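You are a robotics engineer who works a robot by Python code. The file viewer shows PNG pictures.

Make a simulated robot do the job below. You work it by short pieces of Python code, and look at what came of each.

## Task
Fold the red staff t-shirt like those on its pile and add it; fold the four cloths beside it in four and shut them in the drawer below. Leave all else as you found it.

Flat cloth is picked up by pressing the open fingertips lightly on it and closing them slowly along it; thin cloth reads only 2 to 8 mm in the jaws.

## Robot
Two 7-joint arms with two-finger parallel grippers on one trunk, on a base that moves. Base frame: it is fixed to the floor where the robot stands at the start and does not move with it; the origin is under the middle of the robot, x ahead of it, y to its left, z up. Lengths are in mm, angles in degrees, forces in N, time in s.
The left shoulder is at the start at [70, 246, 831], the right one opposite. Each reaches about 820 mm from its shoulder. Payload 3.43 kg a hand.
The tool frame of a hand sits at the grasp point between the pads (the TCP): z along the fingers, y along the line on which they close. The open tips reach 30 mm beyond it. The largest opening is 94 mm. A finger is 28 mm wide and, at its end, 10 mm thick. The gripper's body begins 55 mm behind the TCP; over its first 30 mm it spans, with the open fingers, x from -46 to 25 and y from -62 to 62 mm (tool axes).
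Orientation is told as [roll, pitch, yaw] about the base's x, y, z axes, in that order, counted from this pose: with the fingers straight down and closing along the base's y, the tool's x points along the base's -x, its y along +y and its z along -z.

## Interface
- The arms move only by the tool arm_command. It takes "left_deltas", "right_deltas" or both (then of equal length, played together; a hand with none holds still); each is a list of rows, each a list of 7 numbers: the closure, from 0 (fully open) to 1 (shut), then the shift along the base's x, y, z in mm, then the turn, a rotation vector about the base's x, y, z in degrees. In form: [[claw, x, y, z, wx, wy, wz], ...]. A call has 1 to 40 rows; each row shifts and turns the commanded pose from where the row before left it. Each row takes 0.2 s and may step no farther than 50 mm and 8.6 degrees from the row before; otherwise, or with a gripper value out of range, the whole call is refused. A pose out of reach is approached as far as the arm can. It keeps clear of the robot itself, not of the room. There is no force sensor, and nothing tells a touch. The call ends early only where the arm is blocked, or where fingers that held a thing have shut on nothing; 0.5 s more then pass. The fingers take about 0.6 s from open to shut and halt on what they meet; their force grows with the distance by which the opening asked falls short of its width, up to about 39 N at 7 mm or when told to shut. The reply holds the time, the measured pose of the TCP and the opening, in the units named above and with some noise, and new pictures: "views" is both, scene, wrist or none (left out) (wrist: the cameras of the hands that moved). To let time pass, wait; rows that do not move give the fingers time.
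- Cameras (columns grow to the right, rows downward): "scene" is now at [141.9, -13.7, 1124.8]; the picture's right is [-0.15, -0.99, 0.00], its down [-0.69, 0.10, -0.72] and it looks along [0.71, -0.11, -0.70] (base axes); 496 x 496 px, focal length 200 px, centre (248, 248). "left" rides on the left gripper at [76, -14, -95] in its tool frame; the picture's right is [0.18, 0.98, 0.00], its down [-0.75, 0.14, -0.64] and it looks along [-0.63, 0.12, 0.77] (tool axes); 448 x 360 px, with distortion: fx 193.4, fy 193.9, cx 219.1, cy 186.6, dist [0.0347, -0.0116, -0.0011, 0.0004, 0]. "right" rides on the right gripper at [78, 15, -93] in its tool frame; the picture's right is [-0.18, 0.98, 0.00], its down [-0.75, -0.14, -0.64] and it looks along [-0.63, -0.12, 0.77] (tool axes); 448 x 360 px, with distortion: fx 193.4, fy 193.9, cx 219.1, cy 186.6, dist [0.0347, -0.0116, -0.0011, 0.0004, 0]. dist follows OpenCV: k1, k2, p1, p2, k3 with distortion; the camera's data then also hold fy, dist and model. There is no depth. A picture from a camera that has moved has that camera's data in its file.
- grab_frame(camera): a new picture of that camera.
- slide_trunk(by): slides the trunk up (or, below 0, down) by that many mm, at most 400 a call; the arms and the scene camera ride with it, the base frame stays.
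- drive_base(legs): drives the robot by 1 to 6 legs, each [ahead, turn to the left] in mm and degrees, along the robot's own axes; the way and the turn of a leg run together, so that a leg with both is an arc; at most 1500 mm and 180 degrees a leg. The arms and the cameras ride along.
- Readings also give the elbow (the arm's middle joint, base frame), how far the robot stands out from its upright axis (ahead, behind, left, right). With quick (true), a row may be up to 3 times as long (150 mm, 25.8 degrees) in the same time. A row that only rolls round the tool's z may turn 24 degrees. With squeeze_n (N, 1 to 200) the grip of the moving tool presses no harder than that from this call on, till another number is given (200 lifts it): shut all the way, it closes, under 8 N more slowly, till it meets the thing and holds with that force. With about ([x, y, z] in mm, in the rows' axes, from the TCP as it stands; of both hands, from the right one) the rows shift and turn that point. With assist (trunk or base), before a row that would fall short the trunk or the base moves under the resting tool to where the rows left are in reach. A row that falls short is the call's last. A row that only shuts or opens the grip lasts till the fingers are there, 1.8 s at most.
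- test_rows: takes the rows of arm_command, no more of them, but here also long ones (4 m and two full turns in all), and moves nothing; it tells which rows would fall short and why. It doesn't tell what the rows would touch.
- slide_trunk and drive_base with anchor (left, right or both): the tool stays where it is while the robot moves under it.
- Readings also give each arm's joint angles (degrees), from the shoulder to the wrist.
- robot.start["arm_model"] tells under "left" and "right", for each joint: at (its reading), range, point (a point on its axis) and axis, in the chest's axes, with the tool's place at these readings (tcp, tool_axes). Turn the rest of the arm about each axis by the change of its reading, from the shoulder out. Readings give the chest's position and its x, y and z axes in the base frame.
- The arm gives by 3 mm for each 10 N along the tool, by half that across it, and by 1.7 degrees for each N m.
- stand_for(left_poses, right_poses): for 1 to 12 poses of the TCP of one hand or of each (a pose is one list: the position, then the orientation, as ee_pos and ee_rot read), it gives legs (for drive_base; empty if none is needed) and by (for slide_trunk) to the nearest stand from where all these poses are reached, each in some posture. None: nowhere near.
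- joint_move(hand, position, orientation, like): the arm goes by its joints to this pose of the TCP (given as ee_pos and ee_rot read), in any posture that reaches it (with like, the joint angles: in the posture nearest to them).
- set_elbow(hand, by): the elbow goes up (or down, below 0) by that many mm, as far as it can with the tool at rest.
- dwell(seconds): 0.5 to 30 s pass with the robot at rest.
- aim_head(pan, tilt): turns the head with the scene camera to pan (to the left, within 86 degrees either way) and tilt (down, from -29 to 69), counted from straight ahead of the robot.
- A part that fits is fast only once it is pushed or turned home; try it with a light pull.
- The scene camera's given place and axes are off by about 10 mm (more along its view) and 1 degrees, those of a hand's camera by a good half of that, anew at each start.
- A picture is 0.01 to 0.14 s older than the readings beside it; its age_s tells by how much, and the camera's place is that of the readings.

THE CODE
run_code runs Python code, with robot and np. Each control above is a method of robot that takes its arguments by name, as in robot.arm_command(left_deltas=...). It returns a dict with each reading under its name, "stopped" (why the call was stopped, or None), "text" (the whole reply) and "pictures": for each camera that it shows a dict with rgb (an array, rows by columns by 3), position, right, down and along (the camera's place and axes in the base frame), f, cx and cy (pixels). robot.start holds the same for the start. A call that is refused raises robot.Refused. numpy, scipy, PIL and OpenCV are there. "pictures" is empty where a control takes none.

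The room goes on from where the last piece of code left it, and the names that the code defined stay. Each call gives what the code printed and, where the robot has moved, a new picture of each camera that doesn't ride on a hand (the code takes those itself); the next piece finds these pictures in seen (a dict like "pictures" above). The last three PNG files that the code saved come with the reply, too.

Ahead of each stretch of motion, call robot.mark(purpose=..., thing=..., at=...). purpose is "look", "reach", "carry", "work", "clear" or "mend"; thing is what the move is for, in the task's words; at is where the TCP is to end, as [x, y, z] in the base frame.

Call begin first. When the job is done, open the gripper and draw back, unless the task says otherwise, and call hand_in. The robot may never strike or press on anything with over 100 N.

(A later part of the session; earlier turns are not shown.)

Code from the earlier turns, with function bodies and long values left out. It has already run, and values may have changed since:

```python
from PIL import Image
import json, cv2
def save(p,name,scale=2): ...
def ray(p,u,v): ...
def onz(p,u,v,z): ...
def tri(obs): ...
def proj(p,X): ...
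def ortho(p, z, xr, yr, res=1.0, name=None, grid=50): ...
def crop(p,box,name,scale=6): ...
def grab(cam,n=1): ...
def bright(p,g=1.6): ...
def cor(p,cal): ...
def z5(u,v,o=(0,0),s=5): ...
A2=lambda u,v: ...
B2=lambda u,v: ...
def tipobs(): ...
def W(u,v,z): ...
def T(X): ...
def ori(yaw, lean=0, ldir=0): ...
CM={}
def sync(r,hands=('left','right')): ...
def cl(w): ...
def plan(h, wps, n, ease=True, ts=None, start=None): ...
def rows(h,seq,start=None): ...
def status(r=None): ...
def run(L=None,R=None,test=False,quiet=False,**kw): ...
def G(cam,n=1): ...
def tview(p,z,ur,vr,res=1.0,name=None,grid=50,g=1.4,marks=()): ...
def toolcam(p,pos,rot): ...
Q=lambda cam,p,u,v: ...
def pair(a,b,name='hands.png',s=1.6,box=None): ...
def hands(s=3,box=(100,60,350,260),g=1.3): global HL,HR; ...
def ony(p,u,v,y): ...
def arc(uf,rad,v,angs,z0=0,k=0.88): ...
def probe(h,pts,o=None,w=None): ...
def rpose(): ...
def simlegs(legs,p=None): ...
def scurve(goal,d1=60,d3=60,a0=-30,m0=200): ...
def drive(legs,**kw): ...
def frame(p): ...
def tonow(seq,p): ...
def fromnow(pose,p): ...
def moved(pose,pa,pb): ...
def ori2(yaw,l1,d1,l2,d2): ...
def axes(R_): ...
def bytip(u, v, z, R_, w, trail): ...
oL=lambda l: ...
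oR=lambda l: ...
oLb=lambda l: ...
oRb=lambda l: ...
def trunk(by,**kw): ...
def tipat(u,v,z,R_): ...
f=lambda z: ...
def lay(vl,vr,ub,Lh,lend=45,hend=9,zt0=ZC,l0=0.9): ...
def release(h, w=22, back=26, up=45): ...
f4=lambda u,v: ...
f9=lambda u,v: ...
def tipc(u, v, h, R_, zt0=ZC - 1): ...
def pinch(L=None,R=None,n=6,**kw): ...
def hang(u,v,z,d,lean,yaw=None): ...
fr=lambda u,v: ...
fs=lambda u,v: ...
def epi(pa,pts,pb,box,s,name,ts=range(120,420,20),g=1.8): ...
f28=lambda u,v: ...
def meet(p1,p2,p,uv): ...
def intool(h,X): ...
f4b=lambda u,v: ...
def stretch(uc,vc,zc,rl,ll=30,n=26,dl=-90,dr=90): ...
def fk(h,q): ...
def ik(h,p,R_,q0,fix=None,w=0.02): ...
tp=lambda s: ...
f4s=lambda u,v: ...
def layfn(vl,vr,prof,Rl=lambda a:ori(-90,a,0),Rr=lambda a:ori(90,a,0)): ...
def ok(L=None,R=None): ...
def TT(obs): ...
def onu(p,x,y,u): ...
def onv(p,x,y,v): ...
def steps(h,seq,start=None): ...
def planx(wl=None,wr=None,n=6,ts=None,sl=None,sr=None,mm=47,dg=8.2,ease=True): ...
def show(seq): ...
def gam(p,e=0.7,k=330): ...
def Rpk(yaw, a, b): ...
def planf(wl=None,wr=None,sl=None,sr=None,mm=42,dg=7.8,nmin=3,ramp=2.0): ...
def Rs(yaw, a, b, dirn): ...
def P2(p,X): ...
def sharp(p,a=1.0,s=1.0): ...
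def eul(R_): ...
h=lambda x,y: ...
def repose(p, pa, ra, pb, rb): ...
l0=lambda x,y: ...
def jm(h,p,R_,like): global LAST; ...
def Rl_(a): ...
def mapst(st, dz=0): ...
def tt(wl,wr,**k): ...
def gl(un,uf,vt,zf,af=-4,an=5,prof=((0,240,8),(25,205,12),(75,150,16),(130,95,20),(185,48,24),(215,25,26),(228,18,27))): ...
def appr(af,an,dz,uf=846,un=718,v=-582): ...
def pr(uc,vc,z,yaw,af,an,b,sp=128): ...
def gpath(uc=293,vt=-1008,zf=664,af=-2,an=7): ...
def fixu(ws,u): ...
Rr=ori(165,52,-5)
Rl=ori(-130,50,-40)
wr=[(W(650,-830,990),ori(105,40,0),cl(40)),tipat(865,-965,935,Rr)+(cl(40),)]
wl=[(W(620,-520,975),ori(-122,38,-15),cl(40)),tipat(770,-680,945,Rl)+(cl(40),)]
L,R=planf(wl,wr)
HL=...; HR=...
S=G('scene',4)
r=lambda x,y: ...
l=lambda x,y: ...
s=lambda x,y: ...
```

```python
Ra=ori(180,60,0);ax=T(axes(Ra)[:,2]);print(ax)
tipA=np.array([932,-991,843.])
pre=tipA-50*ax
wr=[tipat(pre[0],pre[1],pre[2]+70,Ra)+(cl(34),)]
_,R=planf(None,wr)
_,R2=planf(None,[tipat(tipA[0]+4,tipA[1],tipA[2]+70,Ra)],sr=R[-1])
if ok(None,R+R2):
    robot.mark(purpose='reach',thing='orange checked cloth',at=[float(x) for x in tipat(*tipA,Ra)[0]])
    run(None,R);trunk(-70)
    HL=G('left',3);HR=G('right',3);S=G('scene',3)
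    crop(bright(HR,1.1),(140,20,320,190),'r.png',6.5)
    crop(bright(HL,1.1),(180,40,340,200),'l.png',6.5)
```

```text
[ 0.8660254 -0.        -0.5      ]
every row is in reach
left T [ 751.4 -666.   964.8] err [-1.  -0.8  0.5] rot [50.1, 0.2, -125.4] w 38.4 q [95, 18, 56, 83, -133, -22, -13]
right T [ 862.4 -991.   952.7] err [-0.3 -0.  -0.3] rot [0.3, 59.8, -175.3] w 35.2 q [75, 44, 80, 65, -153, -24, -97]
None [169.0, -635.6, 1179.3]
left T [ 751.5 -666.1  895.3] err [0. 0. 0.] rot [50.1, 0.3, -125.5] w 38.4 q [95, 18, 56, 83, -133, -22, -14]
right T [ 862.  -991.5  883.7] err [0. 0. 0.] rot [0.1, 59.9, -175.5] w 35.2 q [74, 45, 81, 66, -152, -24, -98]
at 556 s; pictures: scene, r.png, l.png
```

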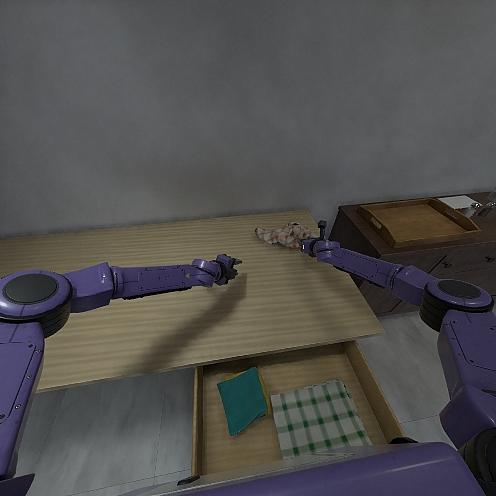

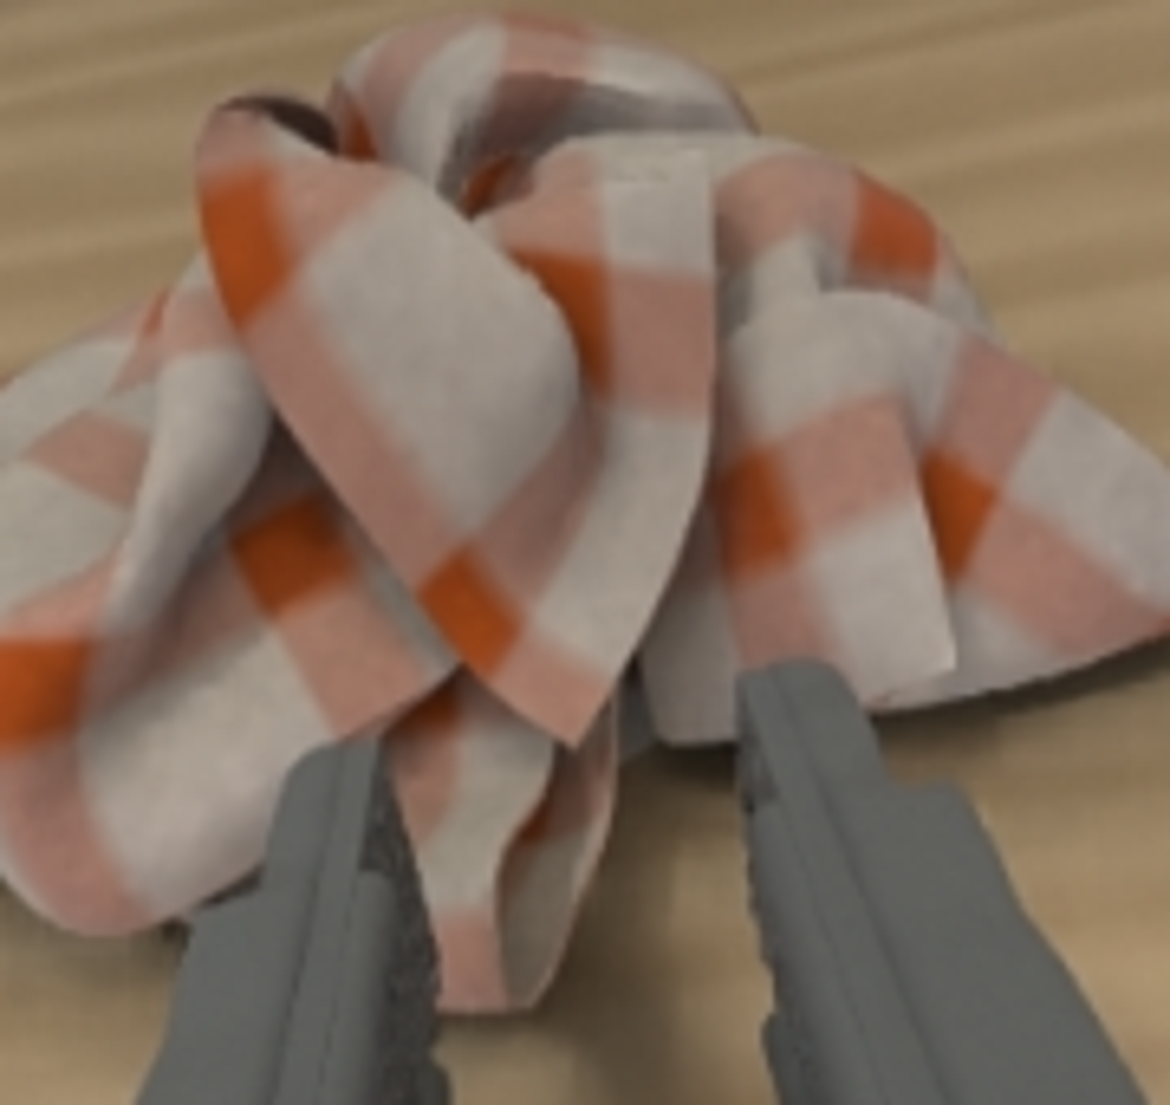

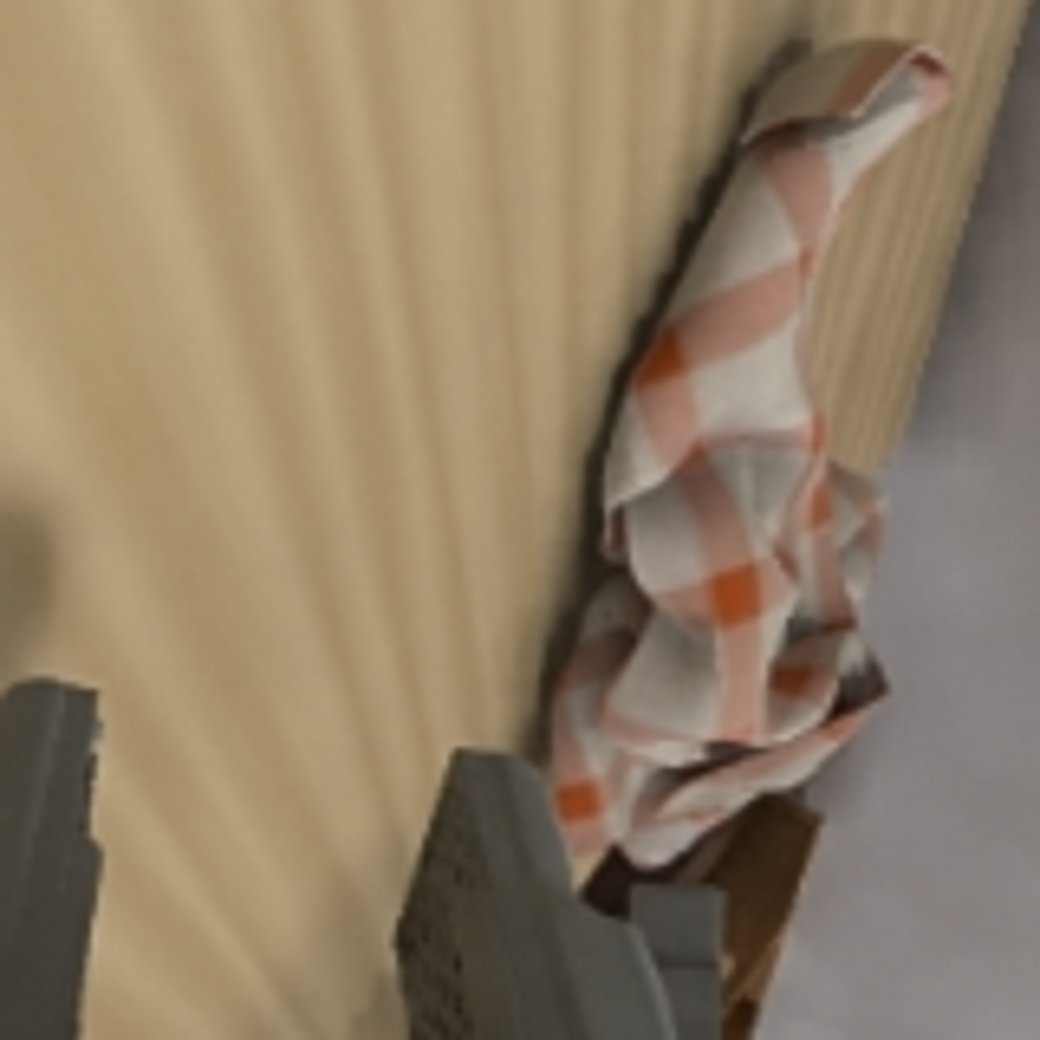

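```python
def z2(X): 
    q=np.array(P2(HR,W(*X))).ravel();return (q-[140,20])*6.5
for n,X in (('A',(915,-992.5,841)),('sq1',(929,-982,855)),('sq2',(962,-964,884)),('sq3',(950,-999,881)),('Csq',(937,-1020,857)),('usq',(946,-958,854)),('loop',(886,-977.5,833))): print(n,z2(X).round(0))
im=np.array(Image.open('r.png'))
w_=np.array([0.5,0,0.866])
for s in (1,-1):
    pts=[z2(tipA+s*np.array([0,d,0])+k*w_) for d,k in ((17,-12),(17,12),(27,12),(27,-12))]
    cv2.polylines(im,[np.array(pts).astype(np.int32)],True,(0,255,0),2)
Image.fromarray(im).save('r2.png')
```

```text
A [583. 760.]
sq1 [481. 623.]
sq2 [264. 261.]
sq3 [567. 295.]
Csq [762. 504.]
usq [302. 560.]
loop [506. 993.]
at 556 s; pictures: r2.png
```

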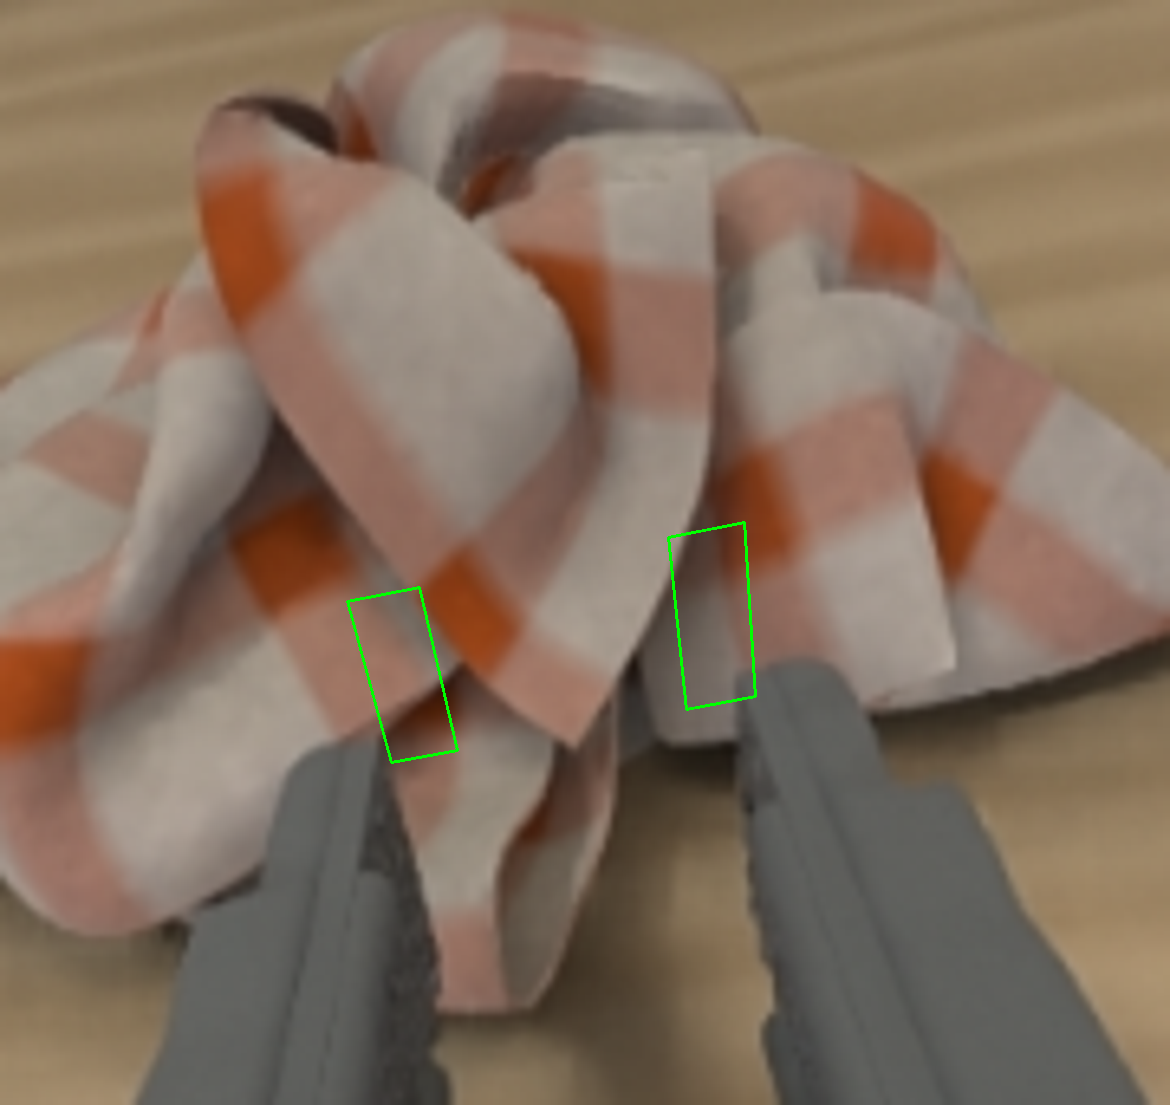

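```python
tipA=np.array([932,-991,845.])
R=plan('right',[tipat(*tipA,Ra)+(cl(38),)],5)
run(None,R)
H1=G('right',2)
pinch(R=(0,0),n=3)
HR=G('right',3);HL=G('left',3)
a=np.array(Image.fromarray(bright(H1,1.1)['rgb'].astype(np.uint8)).crop((140,40,320,210)).resize((810,765),Image.BICUBIC))
b=np.array(Image.fromarray(bright(HR,1.1)['rgb'].astype(np.uint8)).crop((140,40,320,210)).resize((810,765),Image.BICUBIC))
Image.fromarray(np.hstack([a,b])).save('r.png')
```

```text
left T [ 751.8 -666.1  894.8] err [ 0.3 -0.  -0.5] rot [50.1, 0.2, -125.5] w 38.4 q [95, 18, 56, 83, -133, -22, -14]
right T [ 906.4 -991.1  859.4] err [ 0.4 -0.1 -0.6] rot [0.2, 59.8, -175.4] w 38.1 q [75, 29, 71, 40, -143, -10, -105]
left T [ 751.7 -666.2  894.7] err [ 0.3 -0.1 -0.6] rot [50.1, 0.2, -125.5] w 38.4 q [95, 18, 56, 83, -133, -22, -14]
right T [ 906.2 -991.   859. ] err [ 0.2  0.  -1. ] rot [0.1, 59.8, -175.4] w 2.2 q [75, 29, 71, 40, -143, -11, -105]
at 573 s; pictures: scene, r.png
```

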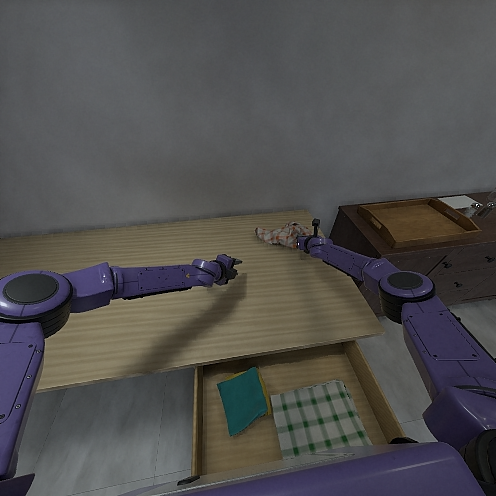

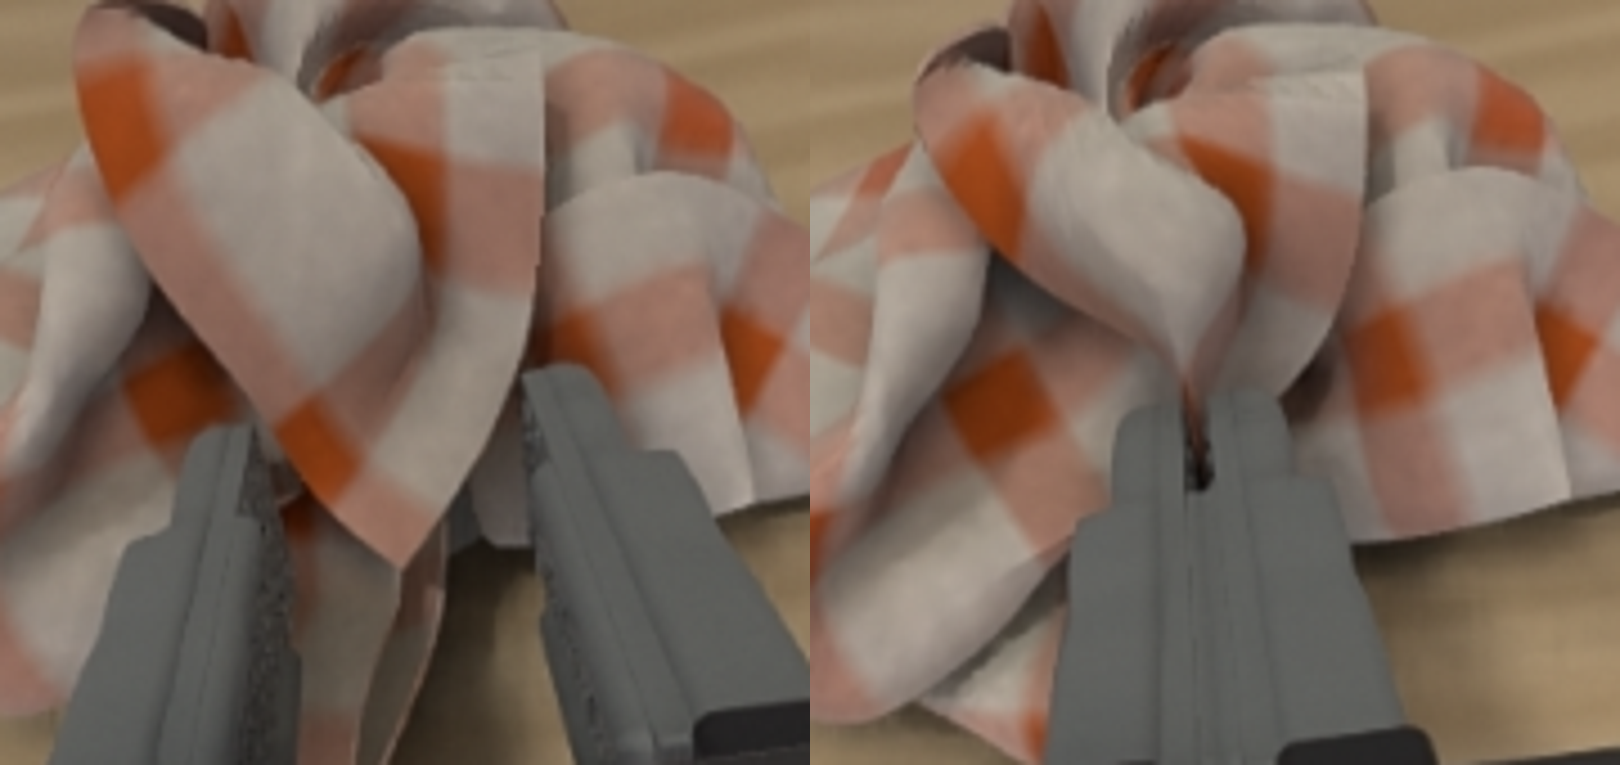

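```python
Rh_=ori(105,58,20)
wr=[tipat(915,-985,930,ori(178,58,0)),tipat(830,-930,1130,ori(150,56,8)),tipat(660,-790,1385,Rh_)]
RLv=ori(-90,88,-90)
wl=[tipat(740,-640,905,ori(-125,52,-45)),tipat(680,-540,930,ori(-110,65,-65)),tipat(640,-520,960,RLv)+(cl(50),)]
L,R=planf(wl,wr,mm=40)
print(len(L))
if ok(L,R):
    robot.mark(purpose='work',thing='orange checked cloth',at=[float(x) for x in wr[-1][0]+[0,0,70]])
    run(L,R);trunk(70)
    HL=G('left',2);HR=G('right',2);S=G('scene',3)
    crop(bright(S,1.5),(170,70,370,370),'s.png',4)
    hands(2,(0,0,448,360))
```

```text
18
every row is in reach
left T [ 640.3 -489.   960.4] err [ 0.3  1.  -0.6] rot [-4.7, -88.3, -80.8] w 49.3 q [109, 31, 15, 83, -152, 95, 4]
right T [ 635.6 -798.2 1400.4] err [-0.5  0.5 -0.5] rot [-57.8, -4.2, 111.9] w 2.2 q [141, 50, 85, 102, -60, -81, -23]
None [169.7, -635.5, 1249.0]
left T [ 640.5 -489.4 1029.6] err [0. 0. 0.] rot [-1.8, -88.3, -83.7] w 49.3 q [109, 31, 15, 83, -152, 95, 4]
right T [ 636.2 -798.6 1469.2] err [0. 0. 0.] rot [-57.9, -4.2, 112.0] w 2.2 q [141, 50, 85, 102, -61, -81, -23]
at 580 s; pictures: scene, s.png, hands.png
```

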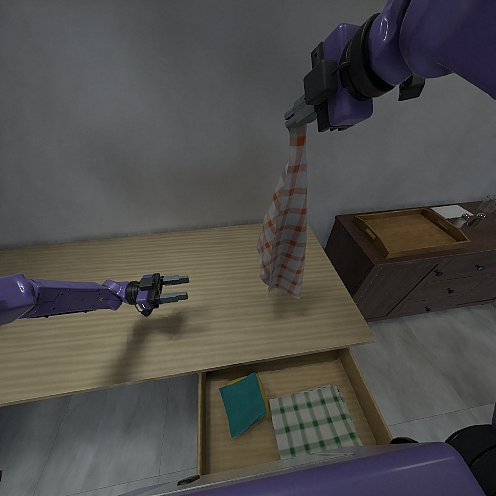

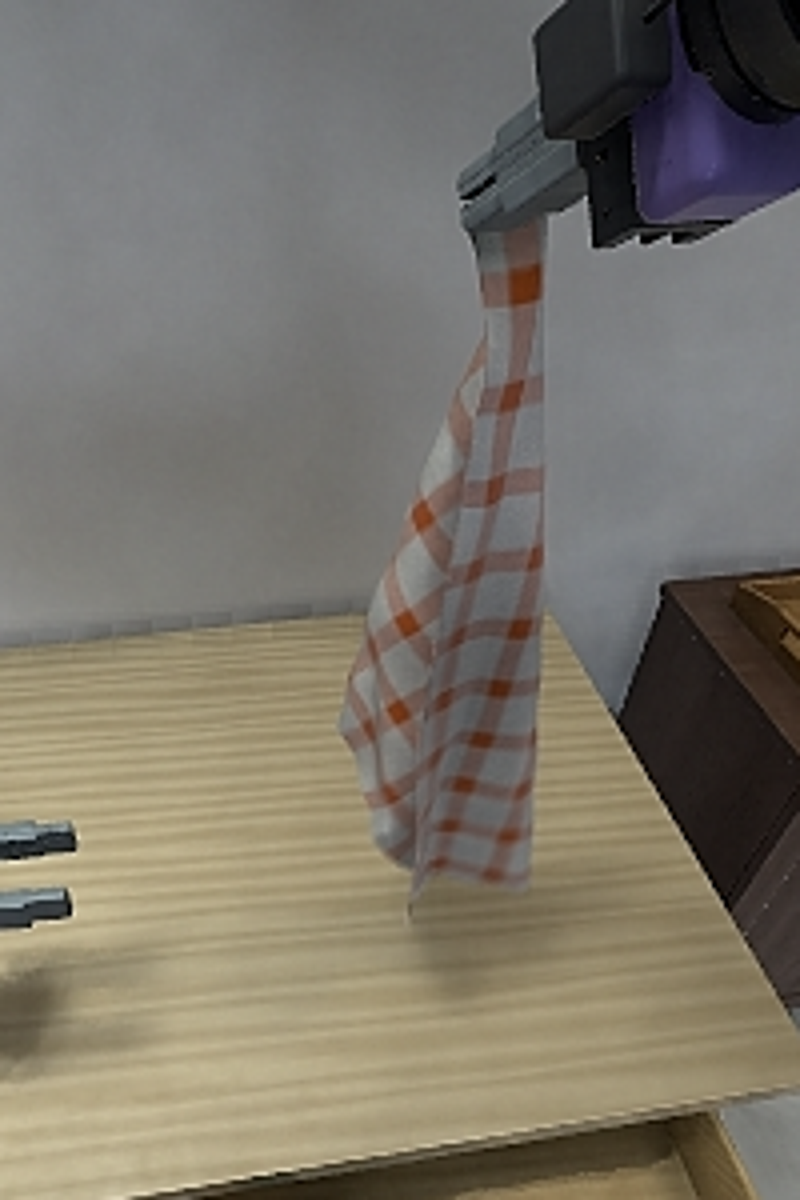

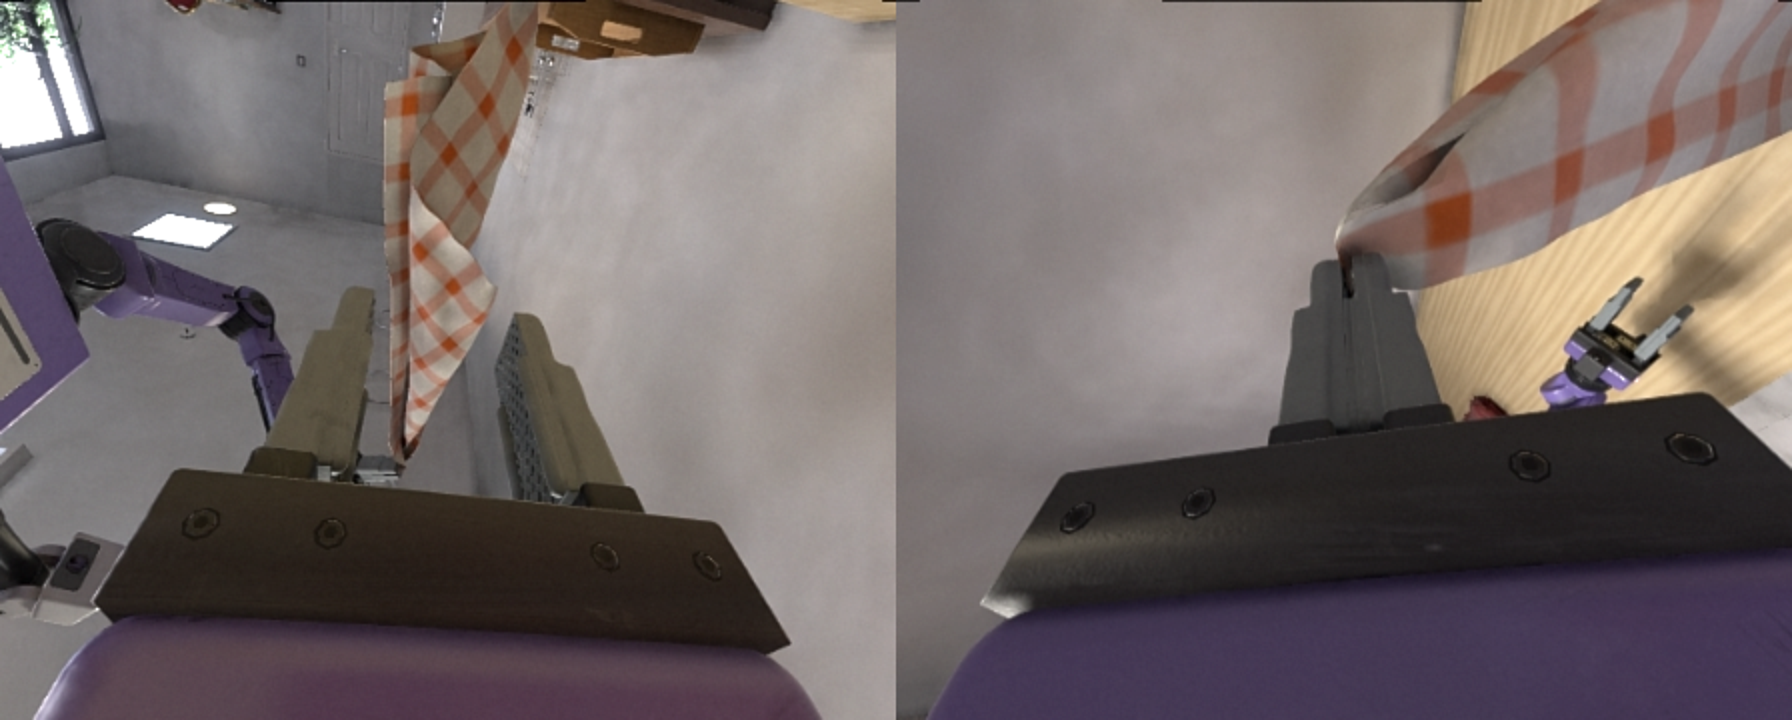

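```python
HL=G('left',4);S=G('scene',4)
crop(bright(HL,1.3),(170,0,290,130),'l.png',8)
crop(bright(S,1.6),(245,235,320,310),'s.png',13)
print(TT([(S,272.5,300),(HL,193,41.5)]))
```

```text
(array([ 590.7, -777.3,  969.9]), ([0.1, 0.1],))
at 583 s; pictures: l.png, s.png
```

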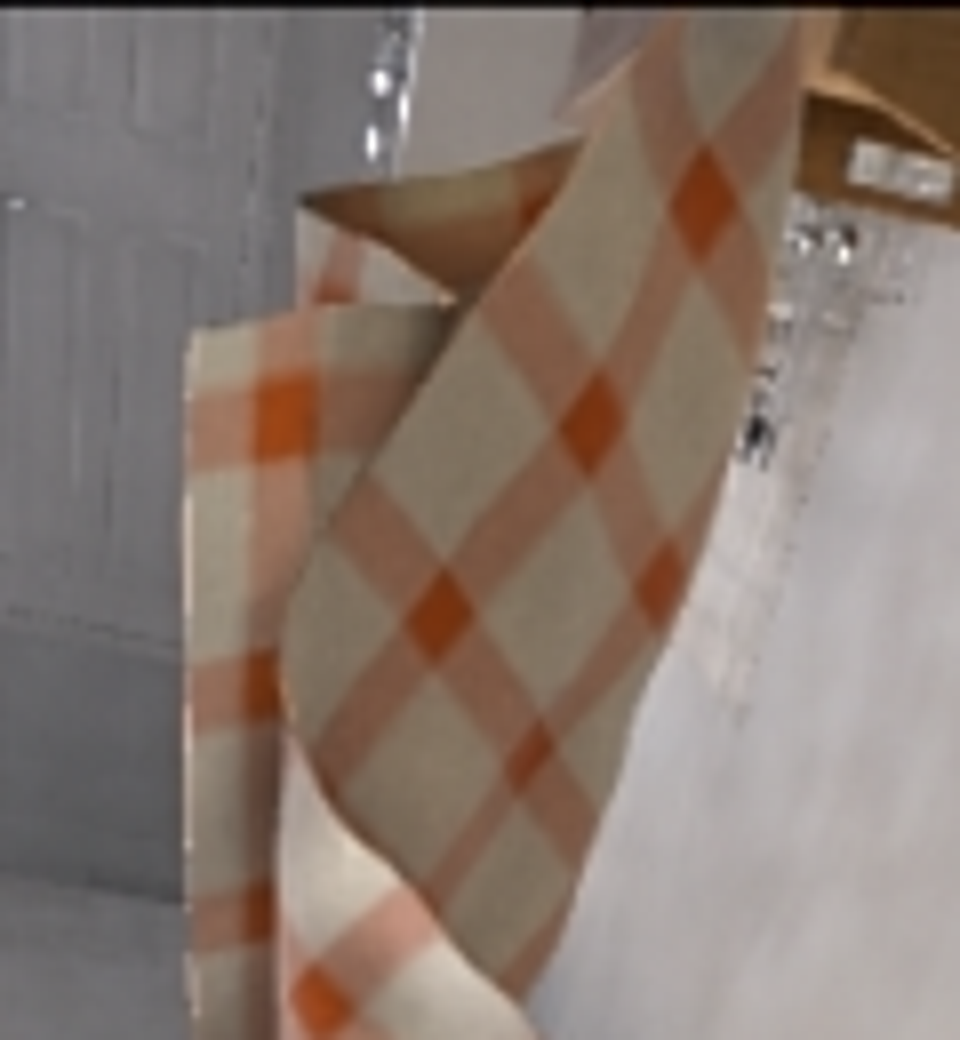

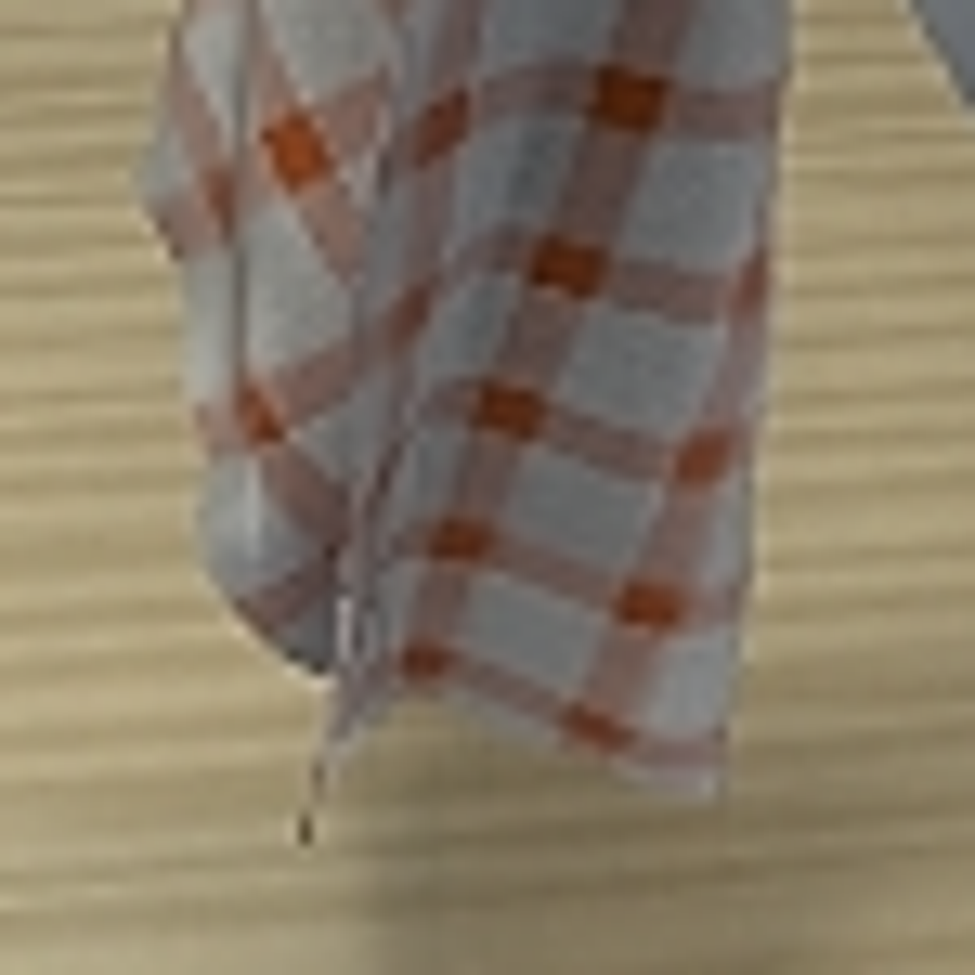

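```python
l=lambda x,y:(HL,170+x/8,y/8); s=lambda x,y:(S,245+x/13,235+y/13)
print(TT([l(193,333),s(305,840)]),TT([l(285,415),s(340,725)]),TT([l(445,305),s(400,680)]))
HL=G('left',2);S=G('scene',2)
crop(bright(HL,1.3),(170,0,290,130),'l.png',6)
crop(bright(S,1.6),(245,235,320,310),'s.png',10)
az=-22;Rc=ori(az,86,az);d=np.array([np.cos(np.radians(az)),np.sin(np.radians(az)),0])
c=np.array([591,-770,970.]);tp=c+24*d+[0,0,15]
wl=[tipat(560,-620,1010,ori(-62,87,-62)),tipat(*(tp-60*d),Rc)+(cl(46),),tipat(*tp,Rc)]
RLs=ori(-90,35,0);RRs=ori(90,35,0)
wl+=[tipat(660,-640,1080,ori(-50,62,-20)),tipat(760,-430,1200,RLs)]
wr=[(None,None)]*3+[tipat(700,-840,1380,ori(100,52,14)),tipat(760,-900,1200,RRs)]
print(tt(wl,wr))
```

```text
(array([ 593.8, -764.7,  969.4]), ([0.3, 0.3],)) (array([ 614.7, -778.2,  981.1]), ([3.0, 3.0],)) (array([ 642.7, -802.8,  957.6]), ([1.3, 1.3],))
('every row is in reach', 25, 1)
at 583 s; pictures: scene, l.png, s.png
```

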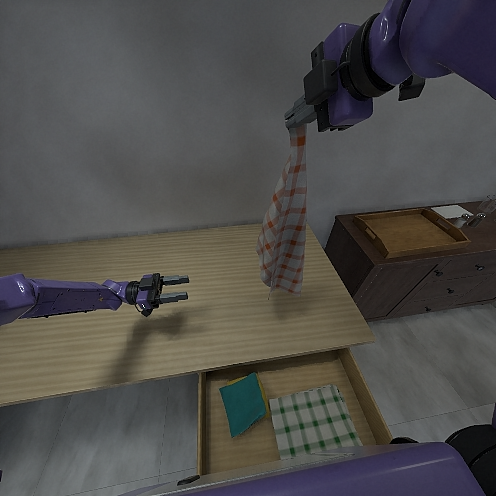

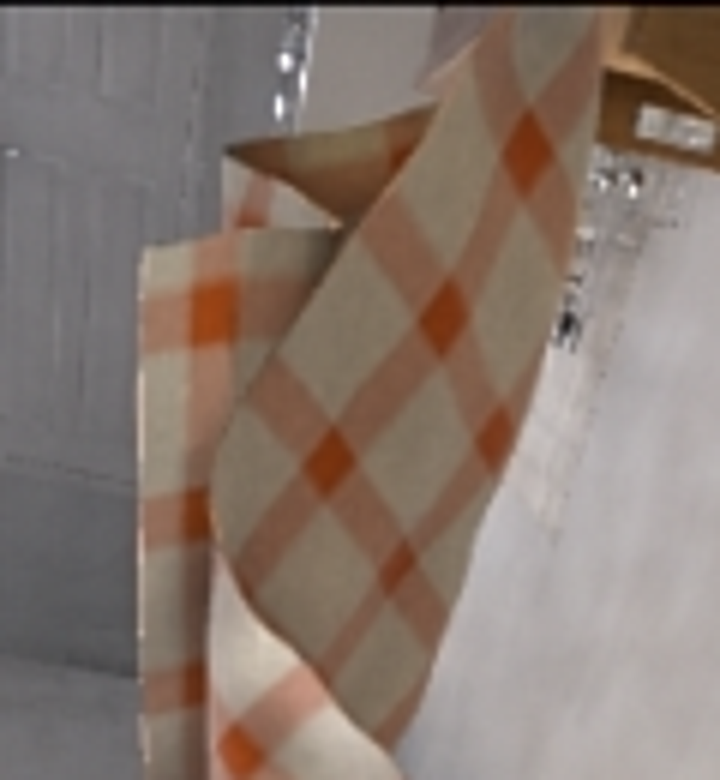

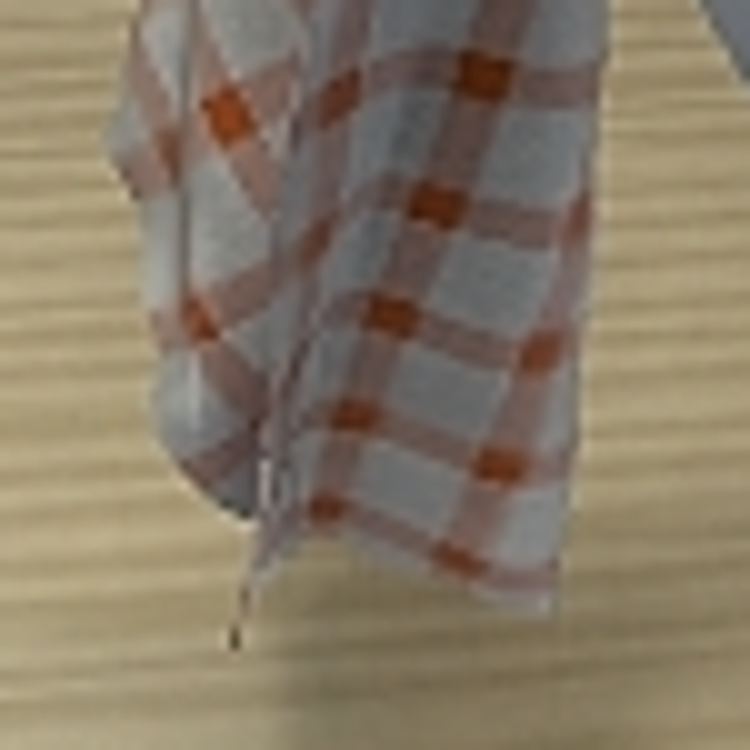

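```python
az=-32;Rc=ori(az,86,az);d=np.array([np.cos(np.radians(az)),np.sin(np.radians(az)),0])
c=np.array([594,-765,969.]);tp=c+24*d+[0,0,14]
wl=[tipat(575,-630,1005,ori(-64,87,-64)),tipat(*(tp-55*d),Rc)+(cl(40),)]
L,_=planf(wl,None)
if ok(L):
    robot.mark(purpose='reach',thing='orange checked cloth',at=[float(x) for x in tipat(*tp,Rc)[0]])
    run(L)
    HL=G('left',2);S=G('scene',2)
    im=np.array(Image.fromarray(bright(HL,1.3)['rgb'].astype(np.uint8)).crop((120,20,330,230)).resize((1050,1050),Image.BICUBIC))
    for X in (c,(615,-778,981),c+[0,0,40]):
        q=(np.array(P2(HL,W(*X))).ravel()-[120,20])*5;cv2.drawMarker(im,tuple(int(x) for x in q),(0,255,0),cv2.MARKER_CROSS,20,2)
    Image.fromarray(im).save('l.png')
    crop(bright(S,1.6),(215,250,320,350),'s.png',9)
```

```text
every row is in reach
left T [ 542.1 -732.9  986. ] err [-0.3 -0.2  0.9] rot [-2.2, -86.0, -25.4] w 39.4 q [80, 12, 52, 114, -59, 97, -89]
right T [ 636.2 -798.3 1470.2] err [0.  0.3 1. ] rot [-57.9, -4.2, 112.0] w 2.2 q [141, 50, 85, 102, -61, -81, -23]
at 586 s; pictures: scene, l.png, s.png
```

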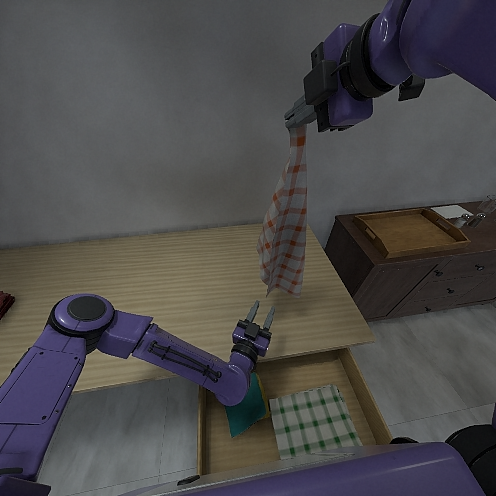

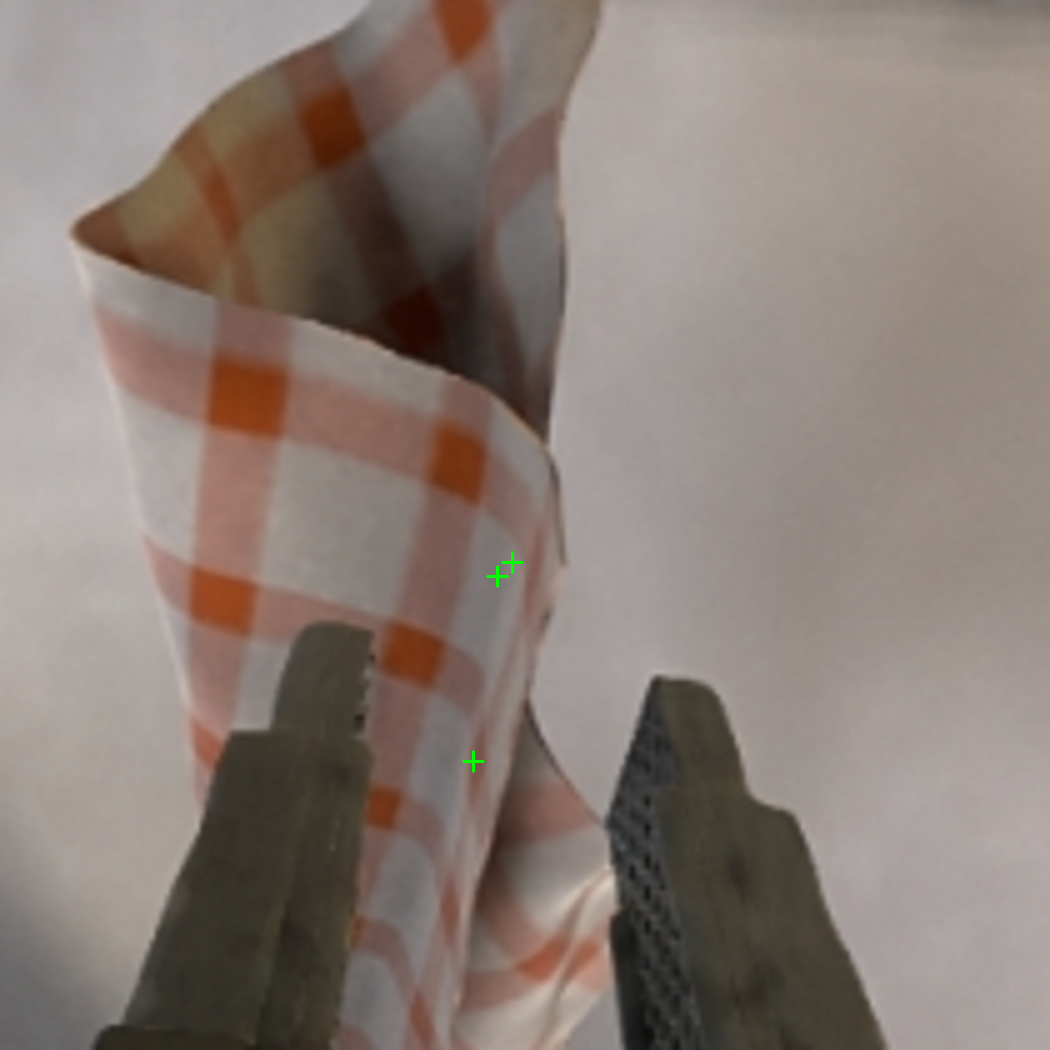

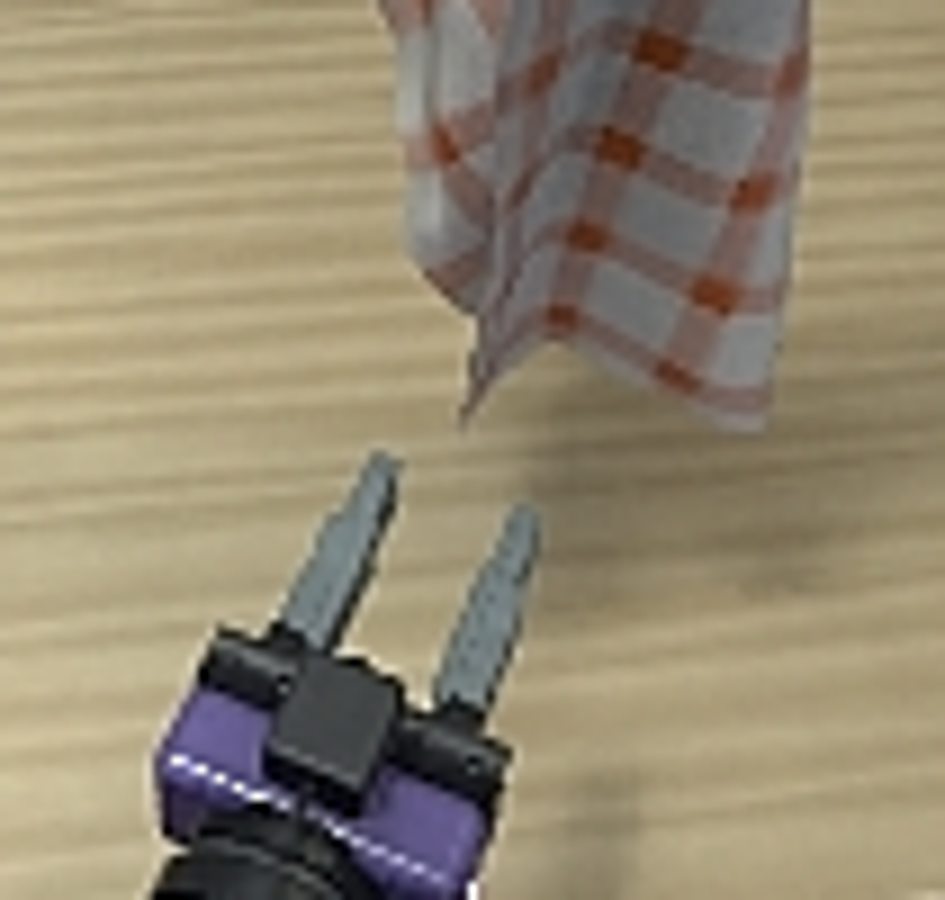

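```python
HL=G('left',2);S=G('scene',2)
crop(bright(HL,1.3),(120,20,330,230),'l0.png',4)
x=TT([(HL,233,133),(S,266.4,297.6)]);print(x)
c=np.array([596,-757,969.]) if x[1][0][0]>4 else 0.5*(x[0]+np.array([596,-757,969.]))
print(c)
tp=c+24*d+[0,0,14]
L=plan('left',[tipat(*(tp-25*d),Rc),tipat(*tp,Rc)],5)
run(L)
HL=G('left',2);S=G('scene',2)
crop(bright(HL,1.3),(120,20,330,230),'l.png',4)
crop(bright(S,1.6),(215,250,320,350),'s.png',8)
```

```text
(array([ 602.8, -759.4,  969.4]), ([0.4, 0.4],))
[ 599.4 -758.2  969.2]
left T [ 594.8 -755.1  985.7] err [ 0.4 -0.   0.4] rot [-2.3, -86.0, -25.4] w 39.4 q [81, 10, 55, 104, -52, 86, -82]
right T [ 636.3 -798.7 1470.1] err [ 0.1 -0.1  0.9] rot [-57.9, -4.2, 112.0] w 2.2 q [141, 50, 85, 102, -61, -81, -23]
at 588 s; pictures: scene, l0.png, l.png, s.png
```

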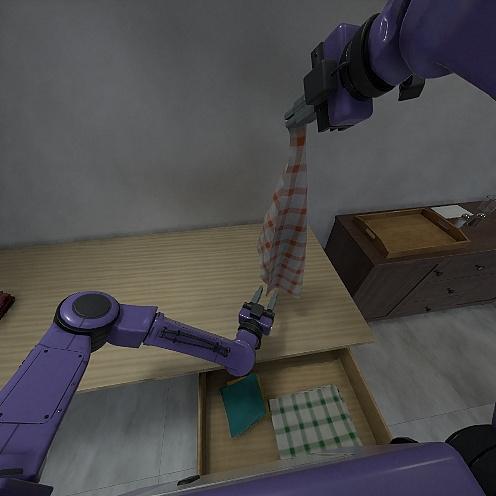

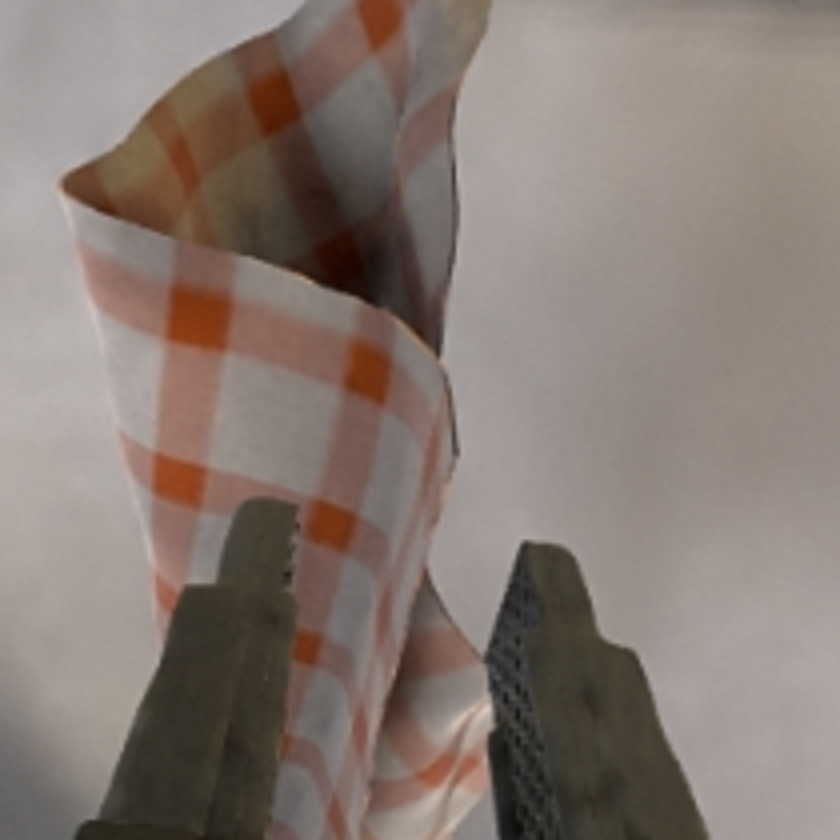

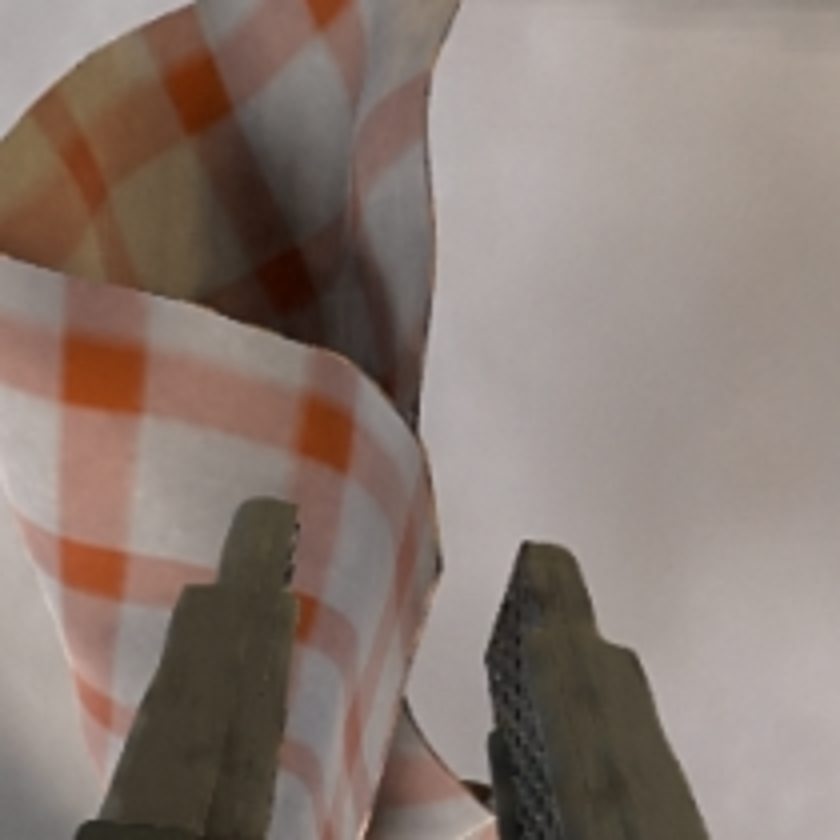

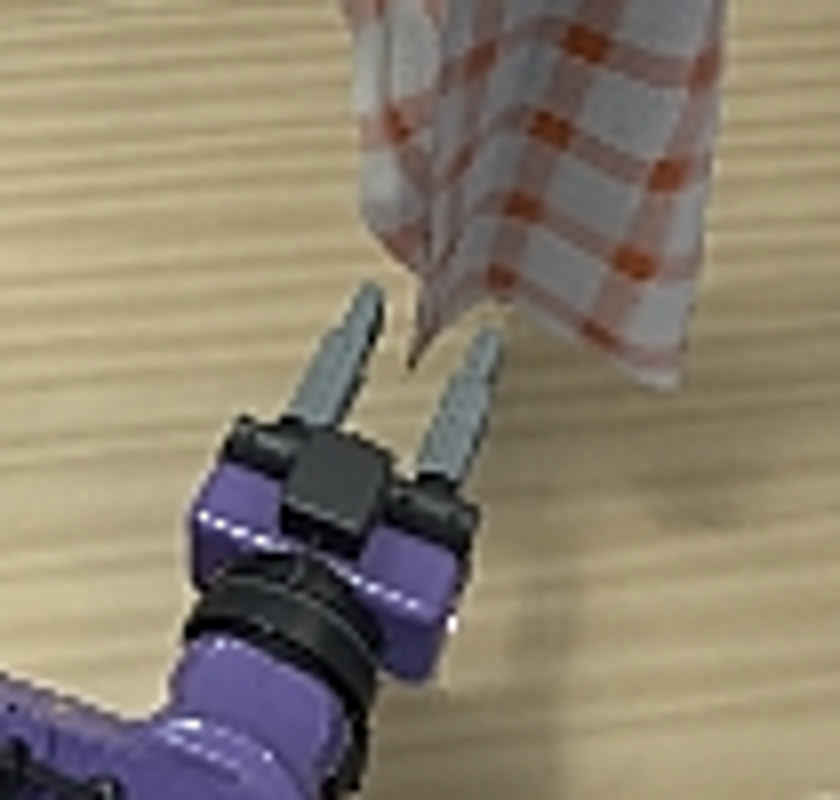

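```python
x=TT([(HL,230,163),(S,266.5,296.3)]);print(x,(tp-x[0])@d,tp[2]-x[0][2])
pinch(L=tuple(6*d[:2]),n=3)
HL=G('left',2);S=G('scene',2)
crop(bright(HL,1.3),(120,20,330,230),'l.png',4)
tl=T(CM['left'][0]+30*axes(CM['left'][1])[:,2]);tr=T(CM['right'][0]+30*axes(CM['right'][1])[:,2]);print(tl,tr,np.linalg.norm(tl-tr))
```

```text
(array([ 607.1, -759.7,  970.7]), ([1.5, 1.5],)) 16.67515076324571 12.5
left T [ 599.9 -758.3  986. ] err [ 0.4 -0.1  0.7] rot [-2.2, -86.0, -25.4] w 1.9 q [81, 9, 55, 103, -51, 85, -82]
right T [ 636.3 -798.5 1470.1] err [0.1 0.1 0.9] rot [-57.9, -4.2, 112.0] w 2.2 q [141, 50, 85, 102, -61, -81, -23]
[ 624.84144288 -774.09757793  983.25      ] [ 660.09185659 -789.82230203 1453.3008551 ] 471.63297700523214
at 589 s; pictures: scene, l.png
```

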